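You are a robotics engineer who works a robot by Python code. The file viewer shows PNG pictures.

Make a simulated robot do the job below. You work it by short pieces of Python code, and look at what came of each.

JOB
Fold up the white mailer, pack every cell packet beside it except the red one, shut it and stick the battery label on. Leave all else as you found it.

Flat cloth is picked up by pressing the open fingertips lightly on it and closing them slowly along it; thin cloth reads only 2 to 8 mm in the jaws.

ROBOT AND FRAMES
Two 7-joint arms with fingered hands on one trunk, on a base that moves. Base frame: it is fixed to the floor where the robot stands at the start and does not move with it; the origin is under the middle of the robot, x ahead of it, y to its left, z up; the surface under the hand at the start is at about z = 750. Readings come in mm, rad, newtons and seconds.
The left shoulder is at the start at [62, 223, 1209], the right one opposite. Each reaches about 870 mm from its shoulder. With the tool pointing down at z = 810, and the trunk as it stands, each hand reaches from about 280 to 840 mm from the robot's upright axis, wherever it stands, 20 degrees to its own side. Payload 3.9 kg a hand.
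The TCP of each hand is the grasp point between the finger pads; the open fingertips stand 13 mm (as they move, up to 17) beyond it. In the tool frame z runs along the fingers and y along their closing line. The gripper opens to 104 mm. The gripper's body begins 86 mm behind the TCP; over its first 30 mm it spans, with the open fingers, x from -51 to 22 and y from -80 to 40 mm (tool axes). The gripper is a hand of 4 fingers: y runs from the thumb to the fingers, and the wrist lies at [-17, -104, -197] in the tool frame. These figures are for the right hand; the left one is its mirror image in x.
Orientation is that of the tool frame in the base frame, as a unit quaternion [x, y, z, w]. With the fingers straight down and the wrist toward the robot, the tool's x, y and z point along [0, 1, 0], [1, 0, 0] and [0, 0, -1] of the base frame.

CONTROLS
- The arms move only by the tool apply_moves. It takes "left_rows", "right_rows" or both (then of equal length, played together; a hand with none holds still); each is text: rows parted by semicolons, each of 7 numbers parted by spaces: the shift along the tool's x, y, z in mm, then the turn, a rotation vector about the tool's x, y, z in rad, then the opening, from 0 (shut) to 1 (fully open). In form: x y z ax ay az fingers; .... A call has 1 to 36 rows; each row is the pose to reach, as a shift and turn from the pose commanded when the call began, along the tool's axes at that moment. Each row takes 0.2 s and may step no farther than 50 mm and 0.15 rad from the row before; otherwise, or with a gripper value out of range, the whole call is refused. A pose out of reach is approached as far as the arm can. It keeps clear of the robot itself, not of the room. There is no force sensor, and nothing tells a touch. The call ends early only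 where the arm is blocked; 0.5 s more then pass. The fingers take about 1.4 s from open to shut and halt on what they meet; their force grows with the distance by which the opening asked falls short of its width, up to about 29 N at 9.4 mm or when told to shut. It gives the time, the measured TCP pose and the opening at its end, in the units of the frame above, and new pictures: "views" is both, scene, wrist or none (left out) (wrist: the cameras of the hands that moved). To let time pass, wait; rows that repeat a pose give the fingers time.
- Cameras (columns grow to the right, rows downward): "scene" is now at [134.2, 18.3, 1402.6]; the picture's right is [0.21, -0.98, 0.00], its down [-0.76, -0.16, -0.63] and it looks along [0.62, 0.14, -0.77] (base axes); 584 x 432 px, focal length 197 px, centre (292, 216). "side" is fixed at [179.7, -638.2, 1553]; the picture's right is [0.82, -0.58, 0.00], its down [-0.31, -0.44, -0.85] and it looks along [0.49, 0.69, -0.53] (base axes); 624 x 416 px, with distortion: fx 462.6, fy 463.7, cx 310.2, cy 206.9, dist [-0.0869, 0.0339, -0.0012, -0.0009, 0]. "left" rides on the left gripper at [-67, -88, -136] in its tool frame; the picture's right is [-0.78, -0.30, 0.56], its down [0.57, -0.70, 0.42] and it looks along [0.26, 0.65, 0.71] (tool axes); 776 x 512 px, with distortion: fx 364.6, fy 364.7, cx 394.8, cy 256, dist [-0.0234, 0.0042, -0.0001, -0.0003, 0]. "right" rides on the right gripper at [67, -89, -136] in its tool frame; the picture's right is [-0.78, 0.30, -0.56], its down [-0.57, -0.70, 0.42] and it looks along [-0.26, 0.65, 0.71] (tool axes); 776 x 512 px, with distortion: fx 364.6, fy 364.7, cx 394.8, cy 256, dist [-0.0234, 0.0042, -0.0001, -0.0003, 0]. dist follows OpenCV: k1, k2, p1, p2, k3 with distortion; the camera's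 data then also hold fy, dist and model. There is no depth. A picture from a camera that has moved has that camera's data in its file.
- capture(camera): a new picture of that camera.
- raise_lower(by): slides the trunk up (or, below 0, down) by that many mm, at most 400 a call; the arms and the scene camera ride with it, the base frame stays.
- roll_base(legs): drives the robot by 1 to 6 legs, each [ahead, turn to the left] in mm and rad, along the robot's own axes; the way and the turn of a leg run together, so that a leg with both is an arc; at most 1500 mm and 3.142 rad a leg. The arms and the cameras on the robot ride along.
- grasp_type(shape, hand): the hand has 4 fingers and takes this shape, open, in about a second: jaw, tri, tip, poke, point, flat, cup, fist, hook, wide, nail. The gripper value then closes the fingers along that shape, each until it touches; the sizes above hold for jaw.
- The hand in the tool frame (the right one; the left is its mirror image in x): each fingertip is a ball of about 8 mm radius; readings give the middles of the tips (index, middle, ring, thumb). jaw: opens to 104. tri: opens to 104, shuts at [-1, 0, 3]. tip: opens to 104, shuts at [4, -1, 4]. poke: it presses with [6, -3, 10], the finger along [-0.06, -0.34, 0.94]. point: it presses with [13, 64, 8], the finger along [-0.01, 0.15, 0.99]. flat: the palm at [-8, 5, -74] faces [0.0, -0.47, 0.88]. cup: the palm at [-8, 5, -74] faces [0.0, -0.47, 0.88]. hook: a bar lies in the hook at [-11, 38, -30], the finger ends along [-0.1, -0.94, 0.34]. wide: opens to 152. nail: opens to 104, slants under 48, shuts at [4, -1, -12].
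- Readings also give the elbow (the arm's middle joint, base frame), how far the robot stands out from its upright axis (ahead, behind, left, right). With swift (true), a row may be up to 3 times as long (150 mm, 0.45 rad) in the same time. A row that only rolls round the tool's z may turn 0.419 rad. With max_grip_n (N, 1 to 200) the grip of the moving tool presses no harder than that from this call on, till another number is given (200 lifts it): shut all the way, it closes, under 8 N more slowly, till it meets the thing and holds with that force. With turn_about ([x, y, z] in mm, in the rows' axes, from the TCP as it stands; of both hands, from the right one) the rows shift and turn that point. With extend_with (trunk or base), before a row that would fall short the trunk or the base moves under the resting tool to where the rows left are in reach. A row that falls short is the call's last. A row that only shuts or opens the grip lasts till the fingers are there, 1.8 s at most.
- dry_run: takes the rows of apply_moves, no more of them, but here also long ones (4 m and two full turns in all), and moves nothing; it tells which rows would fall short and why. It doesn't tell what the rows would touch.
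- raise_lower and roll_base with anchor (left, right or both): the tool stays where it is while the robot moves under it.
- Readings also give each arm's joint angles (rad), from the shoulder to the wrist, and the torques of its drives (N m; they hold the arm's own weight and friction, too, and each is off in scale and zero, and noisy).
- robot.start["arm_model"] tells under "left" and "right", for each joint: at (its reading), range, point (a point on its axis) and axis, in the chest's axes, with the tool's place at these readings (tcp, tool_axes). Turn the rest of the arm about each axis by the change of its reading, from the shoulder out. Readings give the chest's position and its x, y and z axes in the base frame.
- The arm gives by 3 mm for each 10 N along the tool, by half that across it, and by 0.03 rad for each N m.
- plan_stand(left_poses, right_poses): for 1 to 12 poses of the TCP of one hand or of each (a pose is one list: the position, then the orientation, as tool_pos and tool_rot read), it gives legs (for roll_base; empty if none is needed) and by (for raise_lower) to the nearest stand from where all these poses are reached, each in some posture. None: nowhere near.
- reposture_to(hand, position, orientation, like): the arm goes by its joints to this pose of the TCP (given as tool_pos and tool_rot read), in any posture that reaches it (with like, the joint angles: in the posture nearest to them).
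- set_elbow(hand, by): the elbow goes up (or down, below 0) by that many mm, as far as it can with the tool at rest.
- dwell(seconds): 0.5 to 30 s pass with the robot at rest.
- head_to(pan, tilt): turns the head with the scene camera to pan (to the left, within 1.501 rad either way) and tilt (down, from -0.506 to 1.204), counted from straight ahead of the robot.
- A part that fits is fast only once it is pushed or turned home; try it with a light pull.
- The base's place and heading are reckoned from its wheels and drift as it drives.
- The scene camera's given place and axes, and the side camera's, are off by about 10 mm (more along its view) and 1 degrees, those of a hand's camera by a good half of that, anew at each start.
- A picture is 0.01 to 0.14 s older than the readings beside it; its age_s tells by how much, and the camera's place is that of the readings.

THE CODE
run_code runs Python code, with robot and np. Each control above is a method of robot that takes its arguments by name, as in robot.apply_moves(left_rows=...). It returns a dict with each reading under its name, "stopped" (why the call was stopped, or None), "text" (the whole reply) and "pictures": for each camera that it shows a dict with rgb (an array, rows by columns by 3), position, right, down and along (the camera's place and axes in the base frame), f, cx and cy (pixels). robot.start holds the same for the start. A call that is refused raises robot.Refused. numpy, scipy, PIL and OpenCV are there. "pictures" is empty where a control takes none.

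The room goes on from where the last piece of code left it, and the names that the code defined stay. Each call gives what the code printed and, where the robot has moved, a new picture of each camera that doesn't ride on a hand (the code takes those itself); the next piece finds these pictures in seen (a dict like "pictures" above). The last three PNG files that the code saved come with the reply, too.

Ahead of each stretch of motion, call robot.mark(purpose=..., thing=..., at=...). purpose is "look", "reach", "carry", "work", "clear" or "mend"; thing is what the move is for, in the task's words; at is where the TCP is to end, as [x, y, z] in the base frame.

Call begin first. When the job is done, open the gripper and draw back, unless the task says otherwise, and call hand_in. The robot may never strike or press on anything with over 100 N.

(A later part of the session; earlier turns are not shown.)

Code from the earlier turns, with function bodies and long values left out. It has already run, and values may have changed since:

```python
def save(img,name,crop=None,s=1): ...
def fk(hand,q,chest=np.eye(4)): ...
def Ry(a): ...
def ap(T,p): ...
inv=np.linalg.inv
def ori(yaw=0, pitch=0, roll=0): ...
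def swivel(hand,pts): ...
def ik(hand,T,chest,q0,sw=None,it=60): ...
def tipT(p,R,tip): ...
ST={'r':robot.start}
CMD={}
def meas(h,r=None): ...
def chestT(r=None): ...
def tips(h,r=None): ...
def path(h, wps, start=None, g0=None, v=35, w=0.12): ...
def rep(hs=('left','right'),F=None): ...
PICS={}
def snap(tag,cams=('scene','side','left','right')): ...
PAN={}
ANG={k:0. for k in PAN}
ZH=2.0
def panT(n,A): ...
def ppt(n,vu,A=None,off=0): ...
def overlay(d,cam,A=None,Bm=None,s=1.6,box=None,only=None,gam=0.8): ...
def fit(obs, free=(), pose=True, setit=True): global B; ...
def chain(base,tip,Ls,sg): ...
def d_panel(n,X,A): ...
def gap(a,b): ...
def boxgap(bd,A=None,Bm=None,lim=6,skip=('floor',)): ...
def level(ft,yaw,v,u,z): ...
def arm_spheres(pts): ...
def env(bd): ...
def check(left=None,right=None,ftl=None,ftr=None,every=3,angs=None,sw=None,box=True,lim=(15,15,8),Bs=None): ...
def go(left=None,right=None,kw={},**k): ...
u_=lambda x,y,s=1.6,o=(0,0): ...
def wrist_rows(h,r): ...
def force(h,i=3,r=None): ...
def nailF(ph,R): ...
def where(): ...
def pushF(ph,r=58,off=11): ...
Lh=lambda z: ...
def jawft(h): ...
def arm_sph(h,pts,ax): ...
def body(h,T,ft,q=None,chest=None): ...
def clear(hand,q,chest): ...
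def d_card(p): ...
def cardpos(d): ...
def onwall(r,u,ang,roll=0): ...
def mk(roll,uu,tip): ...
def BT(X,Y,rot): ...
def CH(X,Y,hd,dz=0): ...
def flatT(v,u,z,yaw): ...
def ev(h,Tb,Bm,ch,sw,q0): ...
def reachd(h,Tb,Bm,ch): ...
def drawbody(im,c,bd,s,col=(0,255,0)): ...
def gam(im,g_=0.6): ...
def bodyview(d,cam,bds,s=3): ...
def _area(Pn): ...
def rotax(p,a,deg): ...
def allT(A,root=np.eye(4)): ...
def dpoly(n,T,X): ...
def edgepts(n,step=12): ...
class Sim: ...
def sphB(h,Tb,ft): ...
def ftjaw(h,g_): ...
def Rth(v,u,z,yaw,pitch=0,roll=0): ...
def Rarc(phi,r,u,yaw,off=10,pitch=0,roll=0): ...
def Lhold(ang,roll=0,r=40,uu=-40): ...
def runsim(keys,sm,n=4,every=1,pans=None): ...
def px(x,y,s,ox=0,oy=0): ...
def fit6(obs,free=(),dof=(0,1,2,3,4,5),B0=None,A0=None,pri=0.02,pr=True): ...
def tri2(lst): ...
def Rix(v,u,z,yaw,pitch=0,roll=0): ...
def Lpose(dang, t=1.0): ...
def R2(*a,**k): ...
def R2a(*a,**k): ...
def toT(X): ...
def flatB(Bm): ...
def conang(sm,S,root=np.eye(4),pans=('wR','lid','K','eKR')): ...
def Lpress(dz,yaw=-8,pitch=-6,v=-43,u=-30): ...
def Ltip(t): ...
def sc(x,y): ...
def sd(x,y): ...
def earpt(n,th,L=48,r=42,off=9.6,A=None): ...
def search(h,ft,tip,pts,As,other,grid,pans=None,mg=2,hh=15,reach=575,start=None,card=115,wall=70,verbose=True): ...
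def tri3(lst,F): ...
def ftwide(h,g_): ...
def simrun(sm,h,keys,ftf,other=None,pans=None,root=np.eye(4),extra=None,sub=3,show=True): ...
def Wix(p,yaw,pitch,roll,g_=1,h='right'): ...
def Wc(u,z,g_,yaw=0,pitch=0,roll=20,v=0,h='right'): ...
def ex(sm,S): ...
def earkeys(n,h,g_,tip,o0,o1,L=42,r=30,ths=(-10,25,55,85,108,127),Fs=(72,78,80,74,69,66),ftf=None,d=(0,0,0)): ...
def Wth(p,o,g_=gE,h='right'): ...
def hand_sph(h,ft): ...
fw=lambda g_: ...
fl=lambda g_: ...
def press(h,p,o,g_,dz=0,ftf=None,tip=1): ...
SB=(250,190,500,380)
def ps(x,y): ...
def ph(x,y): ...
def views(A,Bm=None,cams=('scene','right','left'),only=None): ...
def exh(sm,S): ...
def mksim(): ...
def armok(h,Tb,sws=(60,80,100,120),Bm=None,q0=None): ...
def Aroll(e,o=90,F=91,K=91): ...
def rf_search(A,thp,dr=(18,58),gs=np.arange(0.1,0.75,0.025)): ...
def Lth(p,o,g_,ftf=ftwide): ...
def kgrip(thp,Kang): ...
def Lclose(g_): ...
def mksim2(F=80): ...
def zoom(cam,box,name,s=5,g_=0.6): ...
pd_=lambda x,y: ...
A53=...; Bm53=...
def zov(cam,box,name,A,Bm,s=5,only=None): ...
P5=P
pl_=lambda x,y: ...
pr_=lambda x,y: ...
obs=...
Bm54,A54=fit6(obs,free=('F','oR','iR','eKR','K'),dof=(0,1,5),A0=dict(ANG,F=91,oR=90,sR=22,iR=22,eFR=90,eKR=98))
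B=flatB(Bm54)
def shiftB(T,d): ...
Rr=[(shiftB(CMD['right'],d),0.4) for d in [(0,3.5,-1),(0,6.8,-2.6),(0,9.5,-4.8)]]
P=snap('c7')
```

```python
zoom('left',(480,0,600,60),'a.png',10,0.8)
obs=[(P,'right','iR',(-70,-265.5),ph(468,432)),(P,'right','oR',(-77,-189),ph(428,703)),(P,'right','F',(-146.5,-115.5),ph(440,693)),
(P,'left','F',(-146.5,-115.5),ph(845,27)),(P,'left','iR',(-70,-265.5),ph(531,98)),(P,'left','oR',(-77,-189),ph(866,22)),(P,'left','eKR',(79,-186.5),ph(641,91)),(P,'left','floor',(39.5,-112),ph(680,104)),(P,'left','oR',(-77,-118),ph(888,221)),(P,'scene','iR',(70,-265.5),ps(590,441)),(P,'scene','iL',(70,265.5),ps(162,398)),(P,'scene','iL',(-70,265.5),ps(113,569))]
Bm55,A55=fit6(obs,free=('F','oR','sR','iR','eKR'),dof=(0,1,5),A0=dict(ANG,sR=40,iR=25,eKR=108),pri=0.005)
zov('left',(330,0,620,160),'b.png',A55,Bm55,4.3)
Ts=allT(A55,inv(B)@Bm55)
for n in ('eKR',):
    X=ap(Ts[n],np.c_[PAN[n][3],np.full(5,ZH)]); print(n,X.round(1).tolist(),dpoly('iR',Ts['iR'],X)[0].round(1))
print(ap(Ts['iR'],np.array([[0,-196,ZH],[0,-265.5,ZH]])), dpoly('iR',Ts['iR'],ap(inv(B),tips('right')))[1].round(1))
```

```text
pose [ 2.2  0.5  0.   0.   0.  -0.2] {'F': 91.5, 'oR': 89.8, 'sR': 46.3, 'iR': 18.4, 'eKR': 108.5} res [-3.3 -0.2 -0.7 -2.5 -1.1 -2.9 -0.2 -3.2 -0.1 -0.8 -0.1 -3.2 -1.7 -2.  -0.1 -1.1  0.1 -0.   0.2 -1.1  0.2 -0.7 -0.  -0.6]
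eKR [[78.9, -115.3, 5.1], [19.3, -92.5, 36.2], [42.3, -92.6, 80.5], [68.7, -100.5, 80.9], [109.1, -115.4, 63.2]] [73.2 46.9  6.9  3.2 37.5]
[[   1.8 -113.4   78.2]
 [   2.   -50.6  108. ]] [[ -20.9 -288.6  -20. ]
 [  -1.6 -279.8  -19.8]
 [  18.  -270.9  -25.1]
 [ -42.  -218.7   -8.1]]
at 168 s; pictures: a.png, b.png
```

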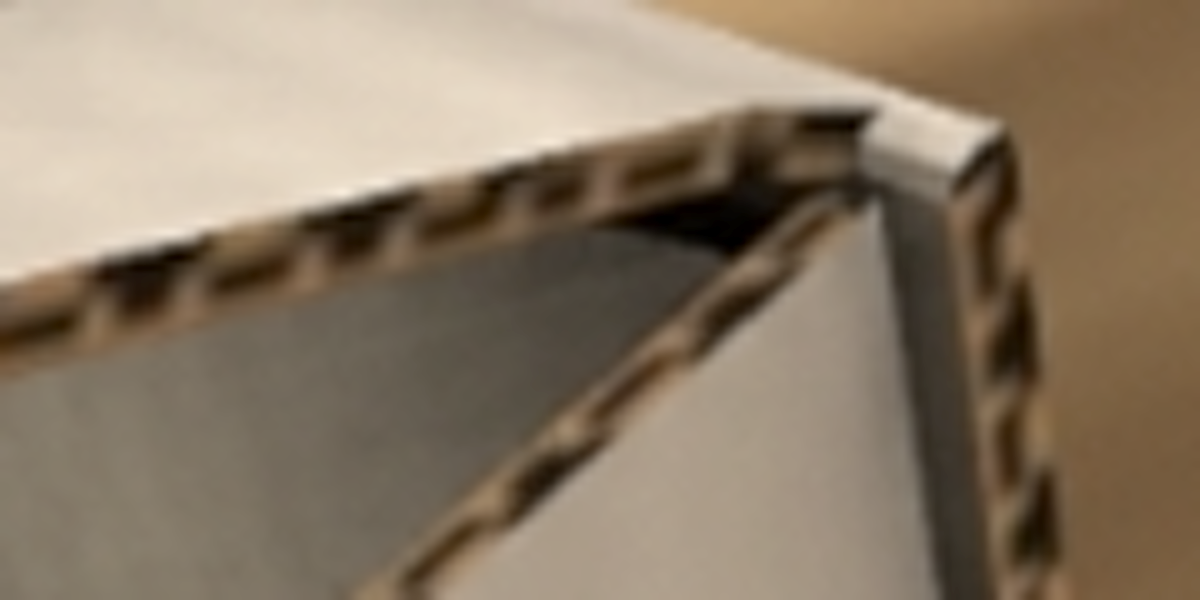

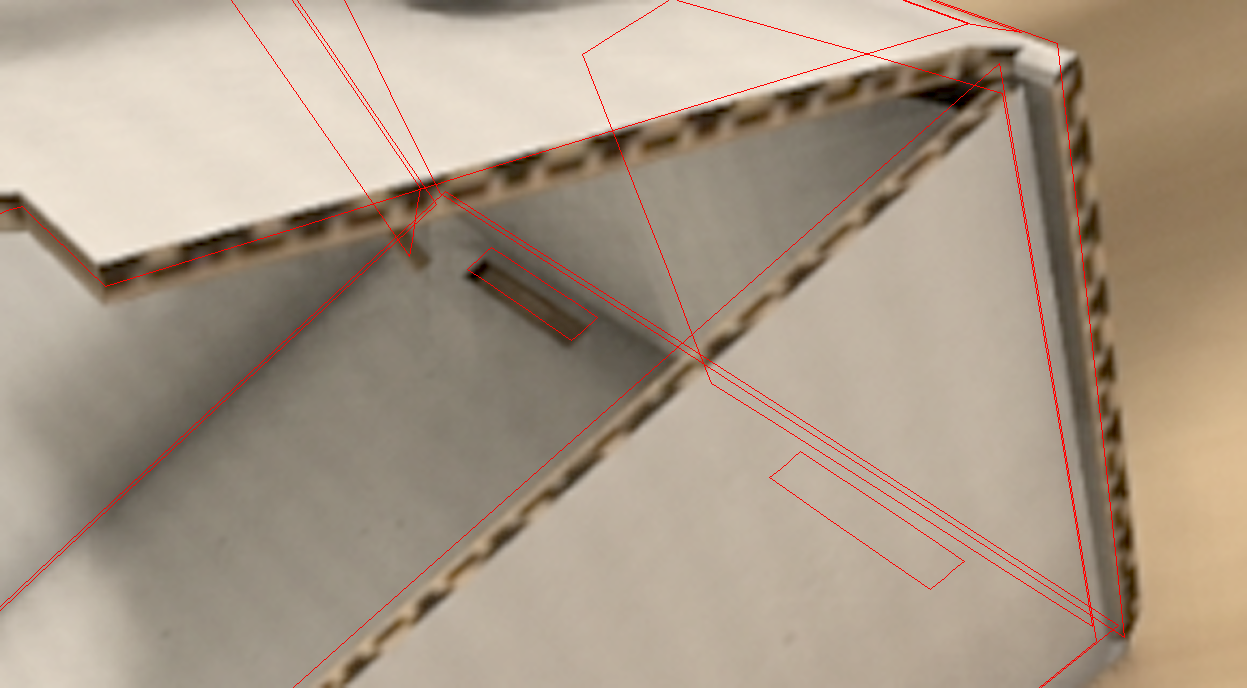

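```python
B=flatB(Bm55); ANG.update(F=91,oR=90,sR=38,iR=27,eKR=108,eFR=90,K=62.5,eFL=-5)
flw=lambda g_: ftwide('left',g_)
def gaps(h,Tb,ft,A,pans):
    S=sphB(h,Tb,ft); Ts=allT(A); o={}
    for n in pans:
        d=dpoly(n,Ts[n],S[:,:3])[0]-S[:,3]-1.25; o[n]=(round(float(d.min()),1),int(d.argmin()))
    return o,S
for thp in [(-15,85,10.7),(-20,90,10.7)]:
  for o,g_ in [((40,13,-30),1.0),((38,13,-30),0.97),((35,13,-30),0.97),((30,13,-30),1.0),((25,13,-32),0.93),((18,13,-34),0.85),((10,13,-35),0.8)]:
    T=Lth(thp,o,g_); gp,S=gaps('left',T,flw(g_),ANG,['K','eKL','wL','lid','F','eFL'])
    print(thp,o,g_,gp,S[[9,19,29],:3].round().tolist(),armok('left',T,sws=(10,)))
```

```text
(-15, 85, 10.7) (40, 13, -30) 1.0 {'K': (68.8, 9), 'eKL': (-1.0, 9), 'wL': (49.0, 5), 'lid': (77.6, 8), 'F': (13.8, 55), 'eFL': (10.7, 55)} [[106.0, 193.0, 51.0], [95.0, 213.0, 38.0], [77.0, 229.0, 27.0]] [(10, 0, 287, 86, -1.2, 2.5)]
(-15, 85, 10.7) (38, 13, -30) 0.97 {'K': (61.6, 9), 'eKL': (-5.7, 9), 'wL': (44.4, 5), 'lid': (70.7, 8), 'F': (15.2, 55), 'eFL': (11.8, 55)} [[107.0, 186.0, 50.0], [97.0, 205.0, 37.0], [79.0, 222.0, 26.0]] [(10, 0, 288, 85, -1.1, 2.5)]
(-15, 85, 10.7) (35, 13, -30) 0.97 {'K': (55.7, 9), 'eKL': (-4.5, 8), 'wL': (37.6, 5), 'lid': (64.3, 8), 'F': (16.9, 55), 'eFL': (12.3, 55)} [[112.0, 180.0, 50.0], [103.0, 199.0, 37.0], [86.0, 217.0, 26.0]] [(10, 0, 295, 84, -1.1, 2.5)]
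(-15, 85, 10.7) (30, 13, -30) 1.0 {'K': (48.6, 7), 'eKL': (-0.6, 17), 'wL': (26.1, 4), 'lid': (56.5, 7), 'F': (20.2, 55), 'eFL': (13.4, 55)} [[123.0, 171.0, 51.0], [116.0, 191.0, 38.0], [101.0, 211.0, 27.0]] [(10, 0, 308, 84, -1.0, 2.4)]
(-15, 85, 10.7) (25, 13, -32) 0.93 {'K': (33.7, 8), 'eKL': (-8.9, 16), 'wL': (18.4, 4), 'lid': (41.7, 8), 'F': (23.3, 55), 'eFL': (12.9, 55)} [[121.0, 155.0, 48.0], [115.0, 175.0, 34.0], [103.0, 195.0, 23.0]] [(10, 0, 318, 82, -0.9, 2.5)]
(-15, 85, 10.7) (18, 13, -34) 0.85 {'K': (15.1, 8), 'eKL': (-9.2, 26), 'wL': (8.8, 4), 'lid': (23.8, 7), 'F': (28.9, 55), 'eFL': (13.0, 55)} [[117.0, 134.0, 44.0], [113.0, 154.0, 30.0], [104.0, 175.0, 19.0]] [(10, 0, 334, 81, -0.7, 2.4)]
(-15, 85, 10.7) (10, 13, -35) 0.8 {'K': (-1.4, 6), 'eKL': (-8.8, 5), 'wL': (0.3, 5), 'lid': (7.3, 6), 'F': (36.1, 55), 'eFL': (16.1, 55)} [[115.0, 114.0, 42.0], [114.0, 133.0, 28.0], [109.0, 155.0, 17.0]] [(10, 0, 354, 83, -0.5, 2.4)]
(-20, 90, 10.7) (40, 13, -30) 1.0 {'K': (73.7, 9), 'eKL': (3.4, 9), 'wL': (55.2, 5), 'lid': (82.9, 9), 'F': (16.5, 55), 'eFL': (10.1, 50)} [[101.0, 198.0, 51.0], [90.0, 218.0, 38.0], [72.0, 234.0, 27.0]] [(10, 0, 287, 84, -1.2, 2.6)]
(-20, 90, 10.7) (38, 13, -30) 0.97 {'K': (66.4, 9), 'eKL': (-3.8, 9), 'wL': (50.6, 5), 'lid': (75.9, 9), 'F': (18.0, 55), 'eFL': (11.1, 50)} [[102.0, 191.0, 50.0], [92.0, 210.0, 37.0], [74.0, 227.0, 26.0]] [(10, 0, 289, 83, -1.1, 2.5)]
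(-20, 90, 10.7) (35, 13, -30) 0.97 {'K': (60.1, 9), 'eKL': (-6.1, 9), 'wL': (43.7, 5), 'lid': (69.3, 9), 'F': (19.6, 55), 'eFL': (12.2, 55)} [[107.0, 185.0, 50.0], [98.0, 204.0, 37.0], [81.0, 222.0, 26.0]] [(10, 0, 296, 82, -1.1, 2.5)]
(-20, 90, 10.7) (30, 13, -30) 1.0 {'K': (52.7, 8), 'eKL': (-0.3, 7), 'wL': (32.2, 4), 'lid': (60.8, 8), 'F': (22.5, 55), 'eFL': (12.5, 55)} [[118.0, 176.0, 51.0], [111.0, 196.0, 38.0], [96.0, 216.0, 27.0]] [(10, 0, 309, 82, -1.0, 2.5)]
(-20, 90, 10.7) (25, 13, -32) 0.93 {'K': (37.1, 9), 'eKL': (-8.0, 17), 'wL': (24.0, 5), 'lid': (45.8, 8), 'F': (26.2, 55), 'eFL': (12.1, 55)} [[116.0, 160.0, 48.0], [110.0, 180.0, 34.0], [98.0, 200.0, 23.0]] [(10, 0, 319, 80, -0.9, 2.5)]
(-20, 90, 10.7) (18, 13, -34) 0.85 {'K': (17.6, 9), 'eKL': (-10.0, 16), 'wL': (14.2, 5), 'lid': (27.9, 8), 'F': (32.1, 55), 'eFL': (12.3, 55)} [[112.0, 139.0, 44.0], [108.0, 159.0, 30.0], [99.0, 180.0, 19.0]] [(10, 0, 336, 80, -0.7, 2.4)]
(-20, 90, 10.7) (10, 13, -35) 0.8 {'K': (0.5, 7), 'eKL': (-9.9, 6), 'wL': (5.4, 5), 'lid': (11.8, 7), 'F': (39.1, 55), 'eFL': (15.5, 55)} [[110.0, 119.0, 42.0], [109.0, 138.0, 28.0], [104.0, 160.0, 17.0]] [(10, 0, 355, 82, -0.5, 2.4)]
at 168 s; pictures: none, as the robot has not moved
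```

```python
thp=np.array([-12,84,10.7])
KK=[((41,13,-30),1.0,0),((30,13,-31),0.97,2),((18,13,-34),0.88,2),((8,13,-35),0.80,2),((6,14,-36),0.68,2),((6,14,-36),0.58,2)]
ks=[(Lth(thp,o,g_),g_,n) for o,g_,n in KK]
smL=Sim(dict(ANG,lid=0),dict(K=74,lid=0,eKL=-3,wL=6,eFL=-5),['K','lid','eKL','wL'])
def exl(sm,S):
    Ts=allT(sm.A); return 'ring '+str(S[29,:3].round())+' F %.0f'%min((dpoly(n,Ts[n],S[:,:3])[0]-S[:,3]).min() for n in ('F','eFL'))
rows=simrun(smL,'left',ks,ftwide,pans=['K','lid','eKL','wL'],extra=exl)
print(gaps('left',ks[0][0],flw(1),ANG,['K','eKL','wL','lid','F','eFL'])[0])
```

```text
1 g0.98 ix [115. 181.  50.] th [-12.  84.  11.] low2 K=60 lid=-10 eKL=1 wL=6 | eKL<8@(139,182,-6) 0.1N ring [ 89. 219.  26.] F 13
2 g0.97 ix [122. 168.  50.] th [-12.  84.  11.] low2 K=61 lid=-9 eKL=4 wL=6 | eKL<15@(136,194,+0) 0.6N ring [100. 207.  26.] F 14
3 g0.93 ix [124. 151.  47.] th [-12.  84.  11.] low2 K=65 lid=-8 eKL=10 wL=6 | eKL<14@(140,182,-8) 0.1N ring [106. 192.  23.] F 15
4 g0.88 ix [124. 135.  46.] th [-12.  84.  11.] low2 K=67 lid=-8 eKL=11 wL=6 | eKL<22@(127,192,+7) 13.0N ring [111. 176.  20.] F 15
5 g0.84 ix [122. 121.  44.] th [-12.  84.  11.] low2 K=72 lid=-5 eKL=3 wL=7 | eKL<23@(128,180,-8) 31.5N; wL<3@(154,139,-7) 0.1N ring [113. 163.  18.] F 17
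6 g0.80 ix [119. 108.  42.] th [-12.  84.  11.] low2 K=73 lid=-26 eKL=-1 wL=24 | eKL<23@(128,170,-8) 37.9N; wL<2@(150,136,+2) 5.3N ring [114. 150.  17.] F 20
7 g0.74 ix [111. 105.  41.] th [-12.  84.  11.] low2 K=80 lid=-21 eKL=-3 wL=7 | eKL<12@(144,152,+7) 48.5N; wL<2@(151,132,+7) 12.3N ring [106. 145.  15.] F 18
8 g0.68 ix [102. 102.  39.] th [-12.  84.  11.] low2 K=87 lid=9 eKL=-3 wL=-21 | eKL<12@(143,150,+5) 62.6N; wL<3@(144,126,-2) 7.2N ring [ 98. 142.  14.] F 17
9 g0.63 ix [ 95. 100.  37.] th [-12.  84.  11.] low2 K=91 lid=4 eKL=-2 wL=-22 | K<3@(143,122,-8) 3.0N; eKL<12@(142,149,+4) 82.8N; wL<3@(142,124,-2) 5.1N ring [ 91. 139.  13.] F 16
10 g0.58 ix [88. 99. 36.] th [-12.  84.  11.] low2 K=96 lid=0 eKL=1 wL=-25 | K<3@(142,121,-8) 8.6N; eKL<12@(143,148,+1) 109.7N; wL<2@(153,124,+11) 4.0N ring [ 84. 137.  12.] F 15
{'K': (70.0, 9), 'eKL': (0.3, 9), 'wL': (49.1, 5), 'lid': (78.6, 8), 'F': (12.9, 55), 'eFL': (10.7, 55)}
at 168 s; pictures: none, as the robot has not moved
```

```python
def Lmid(p,o,g_): return tipT(p,ori(*o),fl(g_)[1])
SRc=sphB('right',inv(B)@meas('right'),np.array(ST['r']['right_fingertips']))
oT=(-5,5,-3)
tp=[((224,62,232),0),((190,62,246),2),((150,62,257),2),((110,62,261),2),((75,62,260),2),((50,62,257),2)]
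ks=[(Lmid(p,oT,0.5),0.5,n) for p,n in tp]
for st in (77,62):
    smL=Sim(dict(ANG,lid=0),dict(K=st,lid=0,tuck=2,wR=31,wL=6),['K','lid','tuck','wR'])
    def exl(sm,S):
        Ts=allT(sm.A); R_=S[-len(SRc):]; e=ap(Ts['tuck'],np.array([[360,0,ZH]]))[0]
        X=ap(Ts['iR'],np.array([[70,-265.5,ZH],[73,-196,ZH]]))
        return f'top({e[0]:.0f},{e[2]:.0f}) rh %.0f %.0f'%tuple((dpoly(n,Ts[n],R_[:,:3])[0]-R_[:,3]).min() for n in ('lid','wR'))+' inner-lid '+str(dpoly('lid',Ts['lid'],X)[1][:,2].round())
    rows=simrun(smL,'left',ks,ftjaw,other=SRc,pans=['K','lid','tuck','wR','wL'],extra=exl)
```

```text
1 g0.50 ix [205.  42. 241.] th [138.  57. 236.] low227 K=68 lid=-6 tuck=2 wR=31 | tuck<7@(359,42,-10) 0.0N top(201,257) rh 98 104 inner-lid [50. 33.]
2 g0.50 ix [188.  42. 248.] th [121.  57. 243.] low234 K=70 lid=-4 tuck=2 wR=31 | tuck<7@(357,42,-10) 0.0N top(184,265) rh 94 97 inner-lid [45. 31.]
3 g0.50 ix [168.  42. 253.] th [101.  57. 248.] low240 K=73 lid=-2 tuck=2 wR=31 | tuck<9@(343,42,-9) 0.0N top(164,272) rh 88 87 inner-lid [40. 27.]
4 g0.50 ix [148.  42. 259.] th [ 81.  57. 254.] low245 K=76 lid=0 tuck=3 wR=31 | tuck<9@(342,42,-9) 0.0N top(142,278) rh 81 76 inner-lid [34. 23.]
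5 g0.50 ix [128.  42. 261.] th [ 61.  57. 256.] low247 K=78 lid=2 tuck=3 wR=31 | tuck<9@(339,42,-9) 0.0N top(121,283) rh 72 64 inner-lid [27. 20.]
6 g0.50 ix [108.  42. 263.] th [ 41.  57. 258.] low249 K=81 lid=4 tuck=3 wR=31 | tuck<9@(337,42,-9) 0.0N top(99,285) rh 61 52 inner-lid [21. 16.]
7 g0.50 ix [ 90.  42. 262.] th [ 23.  57. 257.] low249 K=84 lid=6 tuck=3 wR=31 | tuck<9@(335,42,-9) 0.1N top(80,286) rh 50 41 inner-lid [15. 12.]
8 g0.50 ix [ 73.  42. 262.] th [  6.  57. 257.] low248 K=86 lid=8 tuck=4 wR=31 | tuck<9@(335,42,-9) 0.1N top(60,285) rh 39 30 inner-lid [9. 9.]
9 g0.50 ix [ 60.  42. 260.] th [ -7.  57. 255.] low247 K=88 lid=9 tuck=4 wR=31 | tuck<9@(334,42,-9) 0.1N top(46,284) rh 31 22 inner-lid [5. 6.]
10 g0.50 ix [ 48.  42. 259.] th [-19.  57. 254.] low245 K=90 lid=11 tuck=4 wR=31 | tuck<9@(333,42,-9) 0.1N top(32,282) rh 23 15 inner-lid [1. 4.]
1 g0.50 ix [205.  42. 241.] th [138.  57. 236.] low227 K=61 lid=2 tuck=4 wR=31 | tuck<7@(358,42,-10) 0.1N top(201,257) rh 106 110 inner-lid [57. 41.]
2 g0.50 ix [188.  42. 248.] th [121.  57. 243.] low234 K=64 lid=4 tuck=4 wR=31 | tuck<9@(345,42,-9) 0.1N top(184,265) rh 101 102 inner-lid [52. 38.]
3 g0.50 ix [168.  42. 253.] th [101.  57. 248.] low240 K=66 lid=6 tuck=4 wR=31 | tuck<9@(342,42,-9) 0.1N top(163,272) rh 94 91 inner-lid [46. 35.]
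4 g0.50 ix [148.  42. 259.] th [ 81.  57. 254.] low245 K=69 lid=8 tuck=5 wR=31 | tuck<9@(342,42,-9) 0.1N top(141,278) rh 87 80 inner-lid [40. 31.]
5 g0.50 ix [128.  42. 261.] th [ 61.  57. 256.] low247 K=72 lid=10 tuck=5 wR=31 | tuck<9@(339,42,-9) 0.1N top(119,282) rh 77 68 inner-lid [34. 27.]
6 g0.50 ix [108.  42. 263.] th [ 41.  57. 258.] low249 K=75 lid=13 tuck=5 wR=31 | tuck<9@(338,42,-9) 0.1N top(97,284) rh 65 55 inner-lid [28. 23.]
7 g0.50 ix [ 90.  42. 262.] th [ 23.  57. 257.] low249 K=77 lid=14 tuck=5 wR=31 | tuck<9@(336,42,-9) 0.1N top(78,284) rh 55 44 inner-lid [22. 20.]
8 g0.50 ix [ 73.  42. 262.] th [  6.  57. 257.] low248 K=80 lid=16 tuck=6 wR=31 | tuck<9@(336,42,-9) 0.1N top(59,283) rh 44 34 inner-lid [16. 16.]
9 g0.50 ix [ 60.  42. 260.] th [ -7.  57. 255.] low247 K=82 lid=18 tuck=6 wR=31 | tuck<9@(335,42,-9) 0.1N top(45,282) rh 35 26 inner-lid [12. 13.]
10 g0.50 ix [ 48.  42. 259.] th [-19.  57. 254.] low245 K=83 lid=19 tuck=6 wR=31 | tuck<9@(335,42,-9) 0.1N top(31,279) rh 27 19 inner-lid [ 8. 11.]
at 168 s; pictures: none, as the robot has not moved
```

```python
TL0=CMD['left']
Lr=path('left',[(shiftB(TL0,(0,0,14)),0.5,8),(shiftB(TL0,(3,4,60)),0.5,25),(B@Lmid((-20,35,130),oT,0.5),0.5,40),(B@Lmid((70,52,225),oT,0.5),0.5,45),(B@Lmid((160,60,276),oT,0.5),0.5,45),(B@Lmid((226,62,280),oT,0.5),0.5,35)])
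Ts=allT(ANG)
for i,(T,g_) in enumerate(Lr):
    gp,S=gaps('left',inv(B)@T,fl(g_),ANG,['F','iR','lid','tuck','wL']); print(i,{k:v[0] for k,v in gp.items()})
robot.mark(purpose='reach',thing='lid of the mailer (to stand the back wall up)',at=Lr[-1][0][:3,3].round().tolist())
go(Lr,None,ftl=fl,ftr=fw,box=False,every=3)
P=snap('c8')
views(ANG,B)
```

```text
0 {'F': 5.0, 'iR': 35.9, 'lid': 130.5, 'tuck': 232.6, 'wL': 146.5}
1 {'F': 4.4, 'iR': 35.1, 'lid': 130.0, 'tuck': 229.9, 'wL': 146.0}
2 {'F': 5.5, 'iR': 38.0, 'lid': 128.4, 'tuck': 220.9, 'wL': 143.4}
3 {'F': 6.6, 'iR': 39.7, 'lid': 130.5, 'tuck': 213.8, 'wL': 144.3}
4 {'F': 32.1, 'iR': 46.8, 'lid': 130.5, 'tuck': 188.4, 'wL': 141.3}
5 {'F': 45.9, 'iR': 57.8, 'lid': 133.0, 'tuck': 166.7, 'wL': 141.6}
6 {'F': 76.9, 'iR': 78.2, 'lid': 120.3, 'tuck': 134.8, 'wL': 127.8}
7 {'F': 115.6, 'iR': 104.2, 'lid': 107.6, 'tuck': 110.3, 'wL': 113.9}
8 {'F': 156.8, 'iR': 133.5, 'lid': 94.8, 'tuck': 94.7, 'wL': 100.3}
9 {'F': 186.4, 'iR': 152.5, 'lid': 77.4, 'tuck': 74.2, 'wL': 84.3}
10 {'F': 217.4, 'iR': 168.0, 'lid': 66.8, 'tuck': 53.7, 'wL': 77.5}
11 {'F': 249.3, 'iR': 187.0, 'lid': 71.0, 'tuck': 35.6, 'wL': 83.9}
12 {'F': 272.9, 'iR': 195.4, 'lid': 73.9, 'tuck': 12.9, 'wL': 88.1}
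13 {'F': 298.3, 'iR': 208.5, 'lid': 71.7, 'tuck': 24.0, 'wL': 91.7}
 2 hh(32, palm, iT) | l e0 sw26 j6 -1.3 j7 1.6 env(164, 38, 30.8) 
BAD  5 hh(34, i2, iT) | l e0 sw29 j6 -1.5 j7 1.6 env(177, 13, 118.1) 
BAD  8 hh(92, tT, i1) | l e0 sw36 j6 -1.6 j7 1.4 env(271, -16, 213.1) 
BAD 11 hh(155, tT, m1) | l e0 sw41 j6 -1.5 j7 1.2 env(344, -32, 264.1) 
BAD 13 hh(197, tT, r1) | l e0 sw43 j6 -1.4 j7 1.2 env(391, -35, 268.1) 
NOT RUN
at 168 s; pictures: a.png, b.png, c.png
```

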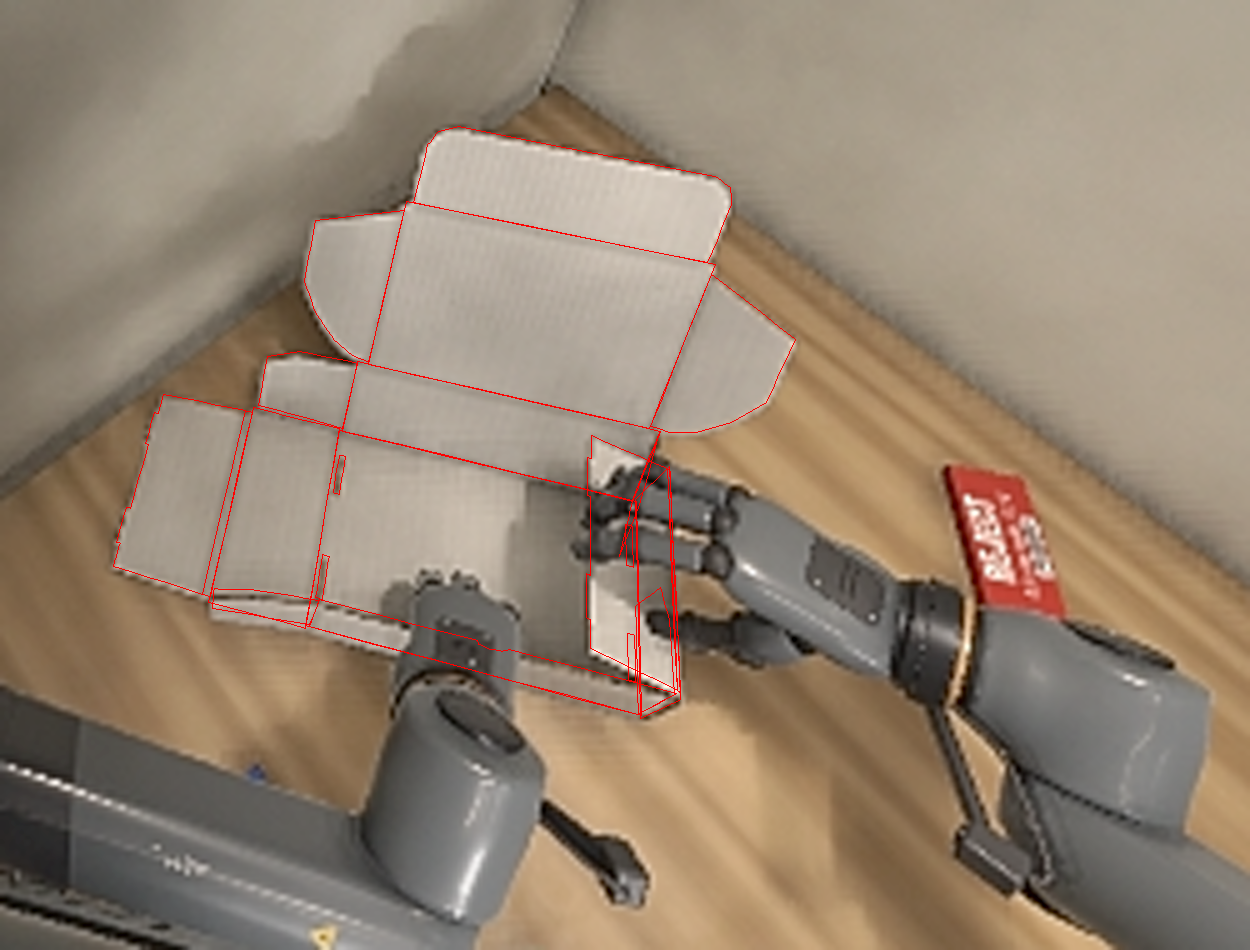

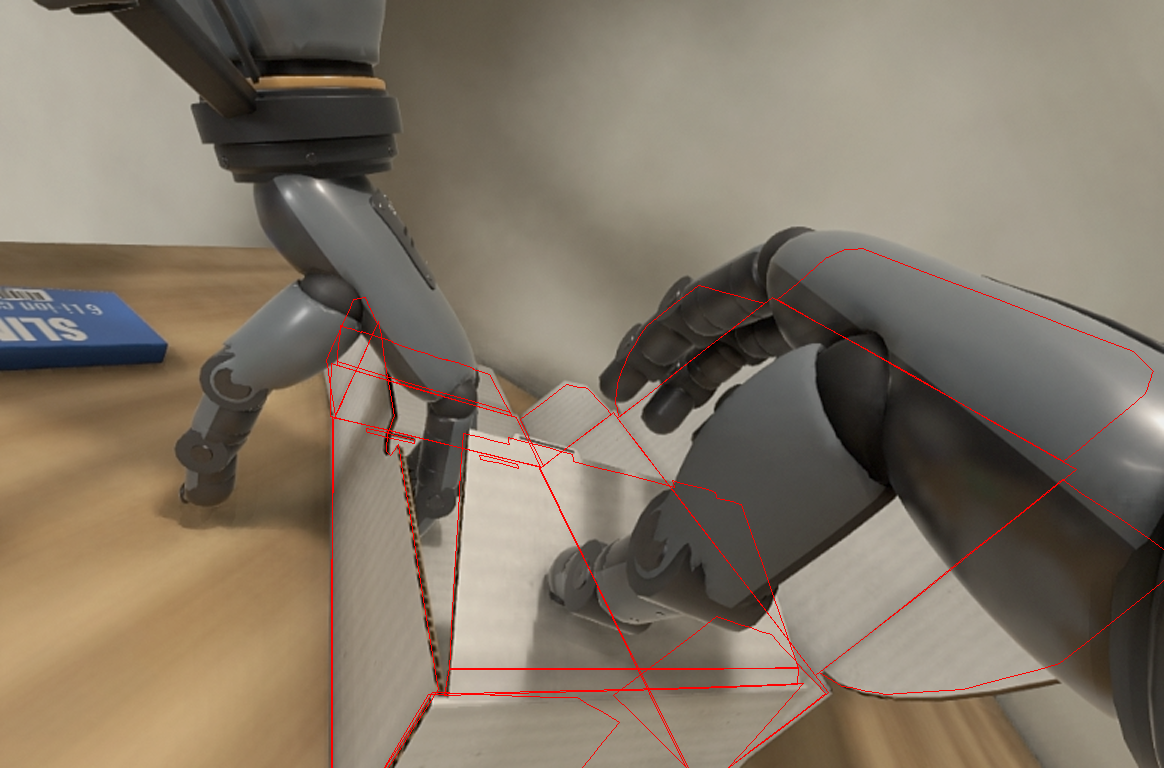

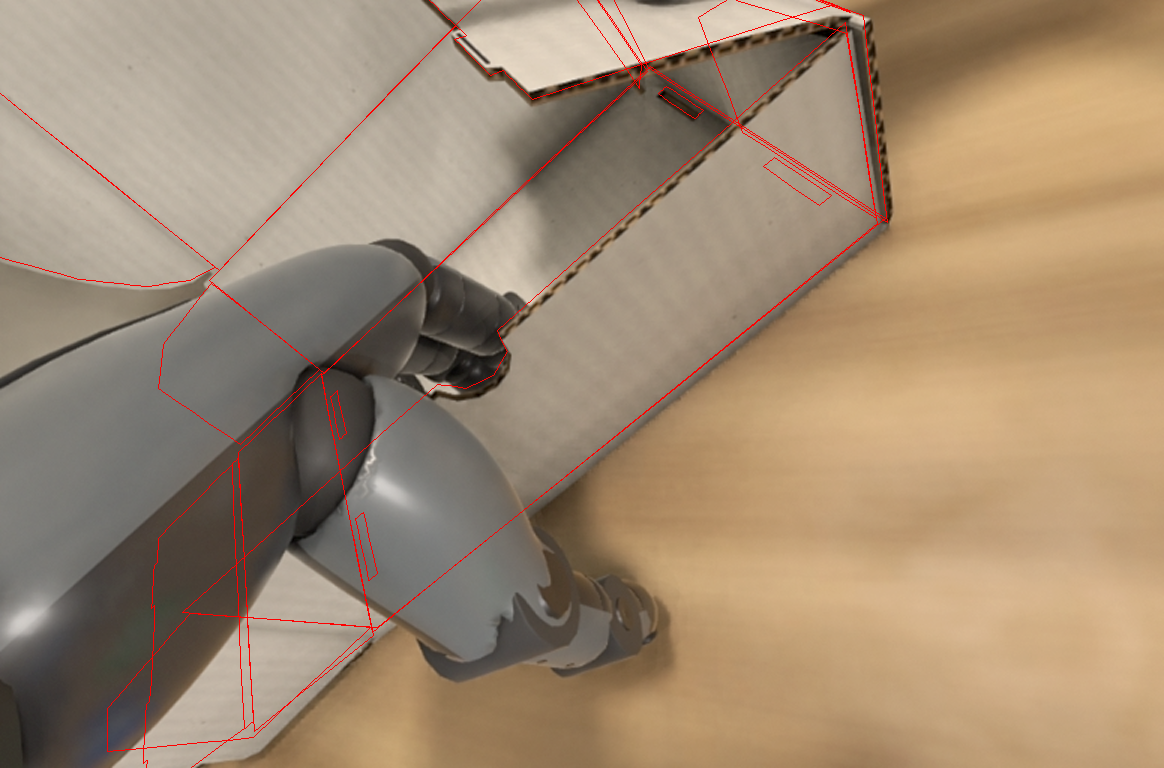

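```python
for o in [(-5,5,-3),(10,15,0),(15,20,5),(20,15,10)]:
    for p in [(226,50,280),(224,50,232),(60,50,260)]:
        print(o,p,armok('left',Lmid(p,o,0.5),sws=(0,10,20,30)))
def swtrace(h,rows,q0):
    q=np.array(q0); ch=chestT(); out=[]
    for T,g_ in rows:
        q,e=ik(h,T,ch,q); out.append((round(swivel(h,fk(h,q,ch)[1])),round(e),)+tuple(int(x) for x in clear(h,q,ch)))
    return out,q
q0=ST['r']['left_joint angles']
for s_ in (26,10,0):
  qs,_=ik('left',CMD['left'],chestT(),q0,s_); print(s_,'elbow dz',fk('left',qs,chestT())[1][3][2]-fk('left',q0,chestT())[1][3][2],qs.round(2))
  for o in [(10,15,0),(20,15,10)]:
    Lr=path('left',[(shiftB(TL0,(0,0,14)),0.5,8),(shiftB(TL0,(3,4,60)),0.5,25),(B@Lmid((-20,35,135),(0,5,0),0.5),0.5,40),(B@Lmid((70,45,225),o,0.5),0.5,45),(B@Lmid((160,50,276),o,0.5),0.5,45),(B@Lmid((226,50,280),o,0.5),0.5,35),(B@Lmid((224,50,232),o,0.5),0.5,35),(B@Lmid((60,50,260),o,0.5),0.5,35)])
    print('  ',o,swtrace('left',Lr,qs)[0][1::3])
```

```text
(-5, 5, -3) (226, 50, 280) [(0, 0, 369, 110, -1.4, 0.7), (10, 0, 383, 75, -1.4, 0.8), (20, 0, 382, 40, -1.4, 0.9), (30, 0, 382, 8, -1.4, 1.0)]
(-5, 5, -3) (224, 50, 232) [(0, 0, 359, 111, -1.3, 0.8), (10, 0, 365, 77, -1.3, 0.9), (20, 0, 365, 44, -1.3, 1.0), (30, 0, 366, 12, -1.3, 1.1)]
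(-5, 5, -3) (60, 50, 260) [(0, 0, 263, 129, -1.5, 0.9), (10, 0, 266, 86, -1.6, 1.0), (20, 0, 270, 44, -1.6, 1.1), (30, 0, 276, 6, -1.7, 1.3)]
(10, 15, 0) (226, 50, 280) [(0, 0, 323, 125, -1.4, 1.1), (10, 0, 329, 98, -1.4, 1.1), (20, 0, 329, 66, -1.5, 1.2), (30, 0, 330, 36, -1.5, 1.3)]
(10, 15, 0) (224, 50, 232) [(0, 0, 313, 125, -1.3, 1.2), (10, 0, 315, 100, -1.3, 1.2), (20, 0, 316, 69, -1.4, 1.3), (30, 0, 318, 41, -1.4, 1.4)]
(10, 15, 0) (60, 50, 260) [(0, 0, 200, 129, -1.6, 1.2), (10, 0, 203, 105, -1.7, 1.3), (20, 0, 208, 68, -1.8, 1.4), (30, 0, 214, 35, -1.8, 1.5)]
(15, 20, 5) (226, 50, 280) [(0, 0, 304, 125, -1.4, 1.2), (10, 0, 311, 112, -1.5, 1.2), (20, 0, 311, 83, -1.5, 1.3), (30, 0, 311, 55, -1.6, 1.4)]
(15, 20, 5) (224, 50, 232) [(0, 0, 296, 125, -1.3, 1.3), (10, 0, 301, 113, -1.4, 1.3), (20, 0, 301, 86, -1.5, 1.4), (30, 0, 302, 61, -1.5, 1.5)]
(15, 20, 5) (60, 50, 260) [(0, 0, 175, 128, -1.7, 1.2), (10, 0, 177, 118, -1.8, 1.3), (20, 0, 181, 85, -1.8, 1.4), (30, 0, 186, 55, -1.9, 1.5)]
(20, 15, 10) (226, 50, 280) [(0, 19, 318, 123, -1.5, 1.2), (10, 0, 319, 121, -1.6, 1.2), (20, 0, 322, 96, -1.7, 1.3), (30, 0, 321, 72, -1.7, 1.4)]
(20, 15, 10) (224, 50, 232) [(0, 11, 305, 124, -1.5, 1.3), (10, 0, 307, 123, -1.5, 1.3), (20, 0, 308, 100, -1.6, 1.4), (30, 0, 308, 78, -1.6, 1.5)]
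(20, 15, 10) (60, 50, 260) [(0, 0, 177, 128, -1.8, 1.2), (10, 0, 178, 126, -1.9, 1.3), (20, 0, 180, 100, -2.0, 1.4), (30, 11, 184, 71, -2.0, 1.5)]
26 elbow dz -0.019887549606210086 [ 0.3  0.2 -1.6  1.5 -0.3 -1.2  1.7]
   (10, 15, 0) [(26, 0, 194, 45), (26, 0, 198, 33), (30, 0, 202, 34), (34, 0, 253, 23), (38, 0, 330, 14), (37, 0, 294, 19), (32, 0, 230, 29)]
   (20, 15, 10) [(26, 0, 194, 45), (26, 0, 198, 33), (27, 0, 176, 57), (30, 0, 203, 72), (34, 0, 291, 60), (35, 0, 308, 68), (31, 0, 227, 68)]
10 elbow dz -12.286816774296767 [ 0.1  0.1 -1.4  1.4 -0.4 -1.2  1.5]
   (10, 15, 0) [(10, 0, 183, 89), (10, 0, 187, 83), (13, 0, 190, 86), (18, 0, 247, 77), (21, 0, 328, 64), (20, 0, 290, 69), (15, 0, 221, 86)]
   (20, 15, 10) [(10, 0, 183, 89), (10, 0, 187, 83), (11, 0, 166, 106), (14, 0, 201, 118), (17, 0, 292, 104), (18, 0, 308, 104), (14, 0, 225, 116)]
0 elbow dz -14.379158344634106 [-0.   0.1 -1.3  1.4 -0.5 -1.1  1.4]
   (10, 15, 0) [(0, 0, 176, 121), (0, 0, 179, 120), (3, 0, 184, 123), (7, 0, 245, 115), (10, 0, 328, 98), (9, 0, 288, 105), (4, 0, 218, 125)]
   (20, 15, 10) [(0, 0, 176, 121), (0, 0, 179, 120), (1, 0, 161, 128), (4, 0, 200, 126), (7, 0, 292, 123), (7, 0, 305, 123), (3, 0, 225, 125)]
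at 168 s; pictures: none, as the robot has not moved
```

```python
oT=(18,12,7)
Lr=path('left',[(shiftB(TL0,(0,0,14)),0.5,8),(B@Lmid((-51,24,62),(0,-3,0),0.5),0.5,25),(B@Lmid((-20,42,135),(9,4,3),0.5),0.5,40),(B@Lmid((70,48,225),oT,0.5),0.5,45),(B@Lmid((160,48,278),oT,0.5),0.5,45),(B@Lmid((233,48,281),oT,0.5),0.5,38)])
for i,(T,g_) in enumerate(Lr):
    gp,S=gaps('left',inv(B)@T,fl(g_),ANG,['F','iR','lid','tuck']); print(i,{k:v[0] for k,v in gp.items()},end='; ')
print(S[[9,19,29,39],:3].round())
robot.mark(purpose='reach',thing='lid of the mailer (to stand the back wall up)',at=Lr[-1][0][:3,3].round().tolist())
if go(Lr,None,ftl=fl,ftr=fw,box=False,every=3,lim=(15,30,15)):
    P=snap('c8'); views(ANG,B); rep(['right'])
```

```text
0 {'F': 5.0, 'iR': 35.9, 'lid': 130.5, 'tuck': 232.6}; 1 {'F': 4.4, 'iR': 35.1, 'lid': 130.0, 'tuck': 229.9}; 2 {'F': 9.1, 'iR': 37.1, 'lid': 128.2, 'tuck': 222.0}; 3 {'F': 13.7, 'iR': 39.2, 'lid': 130.3, 'tuck': 213.1}; 4 {'F': 29.3, 'iR': 50.9, 'lid': 132.0, 'tuck': 187.4}; 5 {'F': 50.1, 'iR': 65.3, 'lid': 133.9, 'tuck': 166.8}; 6 {'F': 77.8, 'iR': 74.3, 'lid': 119.4, 'tuck': 136.6}; 7 {'F': 113.4, 'iR': 91.5, 'lid': 104.8, 'tuck': 112.2}; 8 {'F': 151.7, 'iR': 112.3, 'lid': 90.3, 'tuck': 91.9}; 9 {'F': 183.0, 'iR': 127.4, 'lid': 71.8, 'tuck': 70.9}; 10 {'F': 215.4, 'iR': 143.9, 'lid': 63.0, 'tuck': 50.6}; 11 {'F': 248.3, 'iR': 163.8, 'lid': 70.1, 'tuck': 30.5}; 12 {'F': 275.1, 'iR': 174.7, 'lid': 69.4, 'tuck': 10.9}; 13 {'F': 303.9, 'iR': 191.7, 'lid': 60.8, 'tuck': 20.9}; [[239.  28. 279.]
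 [233.  48. 281.]
 [226.  68. 288.]
 [172.  18. 267.]]
 2 hh(30, palm, iT) | l e0 sw25 j6 -1.4 j7 1.7 env(159, 49, 30.9) 
 5 hh(41, iT, iT) | l e0 sw23 j6 -1.7 j7 1.7 env(167, 61, 123.1) 
 8 hh(65, tT, m1) | l e0 sw28 j6 -1.9 j7 1.6 env(191, 67, 203.0) 
11 hh(134, tT, m1) | l e0 sw32 j6 -1.8 j7 1.4 env(273, 54, 256.0) 
13 hh(152, arm, palm) | l e0 sw34 j6 -1.7 j7 1.4 env(335, 52, 259.0) 
DRY 14 ['every row is in reach']
left jaw w 51.5 tcp [203.9  23.7 276.8] err [ 0.1 -3.8  0.3] 0.006 sw 50 clr 336 21 q [1.023, -0.019, -1.213, 1.236, 0.096, -1.703, 1.557]
   tips [[239.4, 24.9, 278.2], [233.9, 44.5, 281.4], [226.6, 63.4, 286.2], [171.7, 15.0, 266.8]]
right wide w 62.3 tcp [-23.9 -69.2 118.4] err [2.8 0.9 3.4] 0.002 sw 102 clr 113 451 q [-0.08, 1.22, -0.915, 1.628, -0.154, 0.794, 0.824]
   tips [[-17.4, -35.3, 137.9], [1.8, -43.2, 133.9], [21.4, -53.6, 134.8], [-40.0, -97.5, 95.0]]
at 171 s; pictures: scene, side, a.png, b.png, c.png
```

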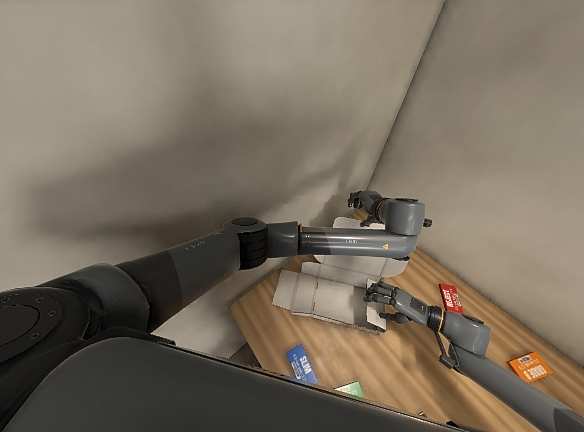

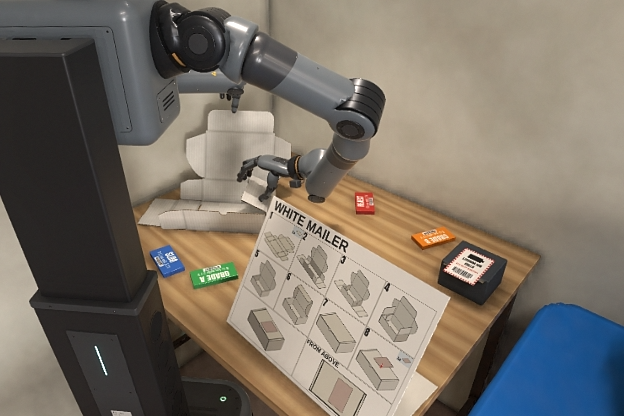

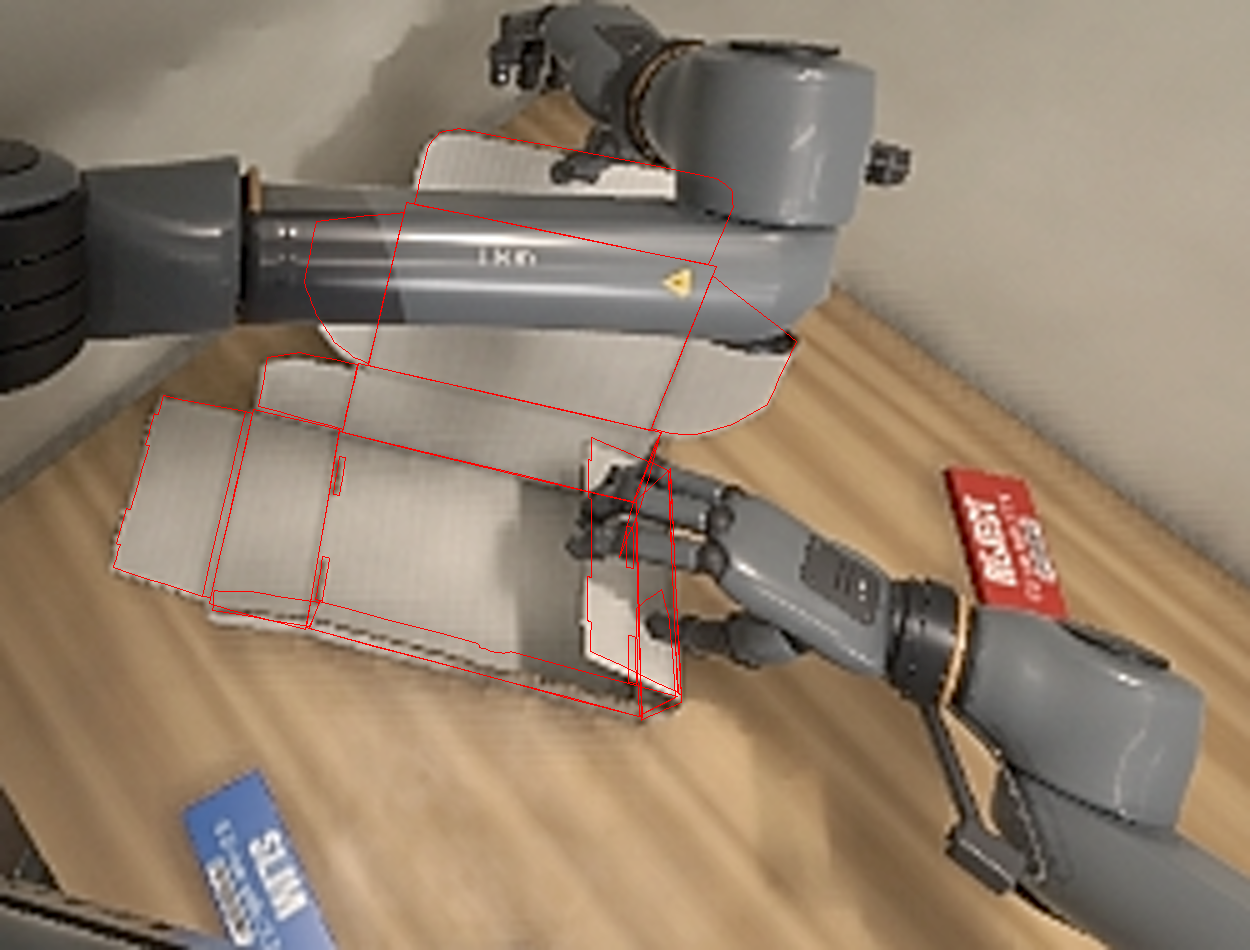

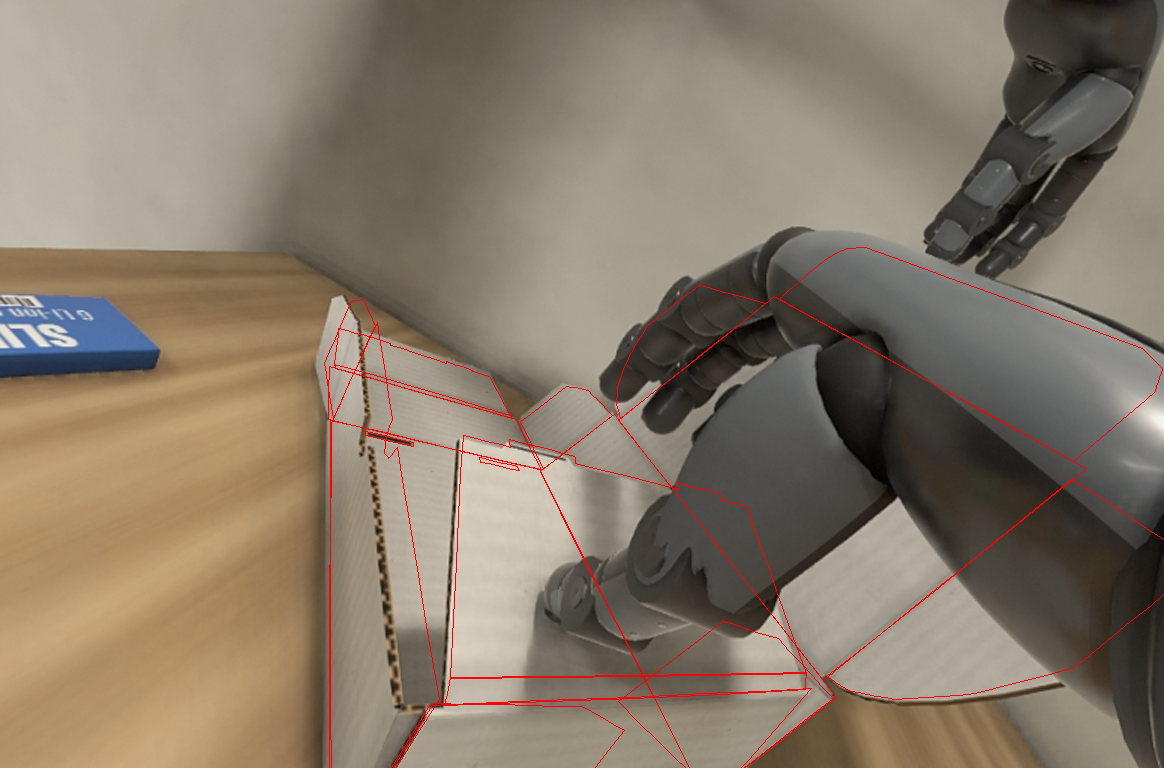

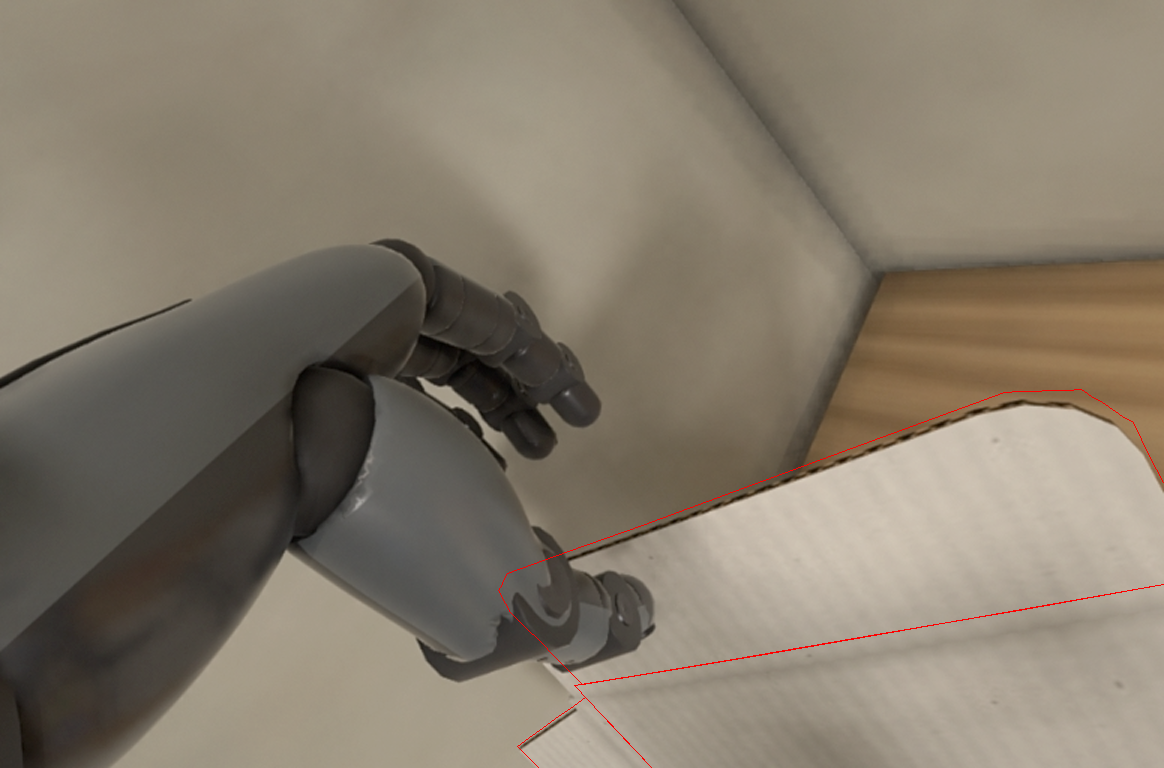

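```python
obs=[(P,'right','iR',(-70,-265.5),ph(459,440)),(P,'right','F',(-146.5,-115.5),ph(397,708)),(P,'right','F',(-146.5,-10.5),ph(371,448)),(P,'right','oR',(-77,-189),ph(429,709)),(P,'right','floor',(-39.5,112),ph(391,439)),
(P,'left','tuck',(360,-85),ph(1022,401)),(P,'left','wL',(286,107.5),ph(575,709)),(P,'left','wL',(267,169),ph(519,747)),(P,'scene','iL',(70,265.5),ps(161,397)),(P,'scene','iL',(-70,265.5),ps(112,568)),(P,'scene','oR',(-77,-118),ps(638,718)),(P,'scene','tuck',(360,85),ps(462,130))]
Bm56,A56=fit6(obs,free=('F','oR','iR','K','lid'),dof=(0,1,5),A0=ANG)
print(ap(allT(A56,inv(B)@Bm56)['tuck'],np.array([[360,45,ZH]])))
q0=ST['r']['left_joint angles']
for s_ in (40,30,20,10):
    qs,e=ik('left',CMD['left'],chestT(),q0,s_); print(s_,'dz %.0f'%(fk('left',qs,chestT())[1][3][2]-fk('left',q0,chestT())[1][3][2]),clear('left',qs,chestT()),qs.round(2))
```

```text
pose [ 0.8 -1.5  0.   0.   0.  -0.1] {'F': 82.8, 'oR': 91.3, 'iR': 28.9, 'K': 63.7, 'lid': 1.4} res [ 0.4  0.3  0.1 -0.2  0.  -2.2  0.5 -0.3 -0.1  1.3 -0.4  0.9  5.7 -3.  -2.4  3.5  0.9 -0.5  0.6 -0.3  1.1  0.3 -0.2  0.3]
[[194.9  43.2 260.5]]
40 dz -22 (np.float64(335.55124122117985), np.float64(38.15036179463726)) [ 0.9 -0.1 -1.1  1.2 -0.1 -1.7  1.5]
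30 dz -37 (np.float64(335.5786012116273), np.float64(60.92189275230646)) [ 0.8 -0.1 -1.   1.2 -0.2 -1.7  1.4]
20 dz -47 (np.float64(336.3213807001125), np.float64(85.77196547515285)) [ 0.8 -0.2 -0.9  1.1 -0.4 -1.6  1.3]
10 dz -54 (np.float64(333.19145316138054), np.float64(112.0488100196348)) [ 0.7 -0.3 -0.8  1.1 -0.6 -1.6  1.2]
at 171 s; pictures: none, as the robot has not moved
```

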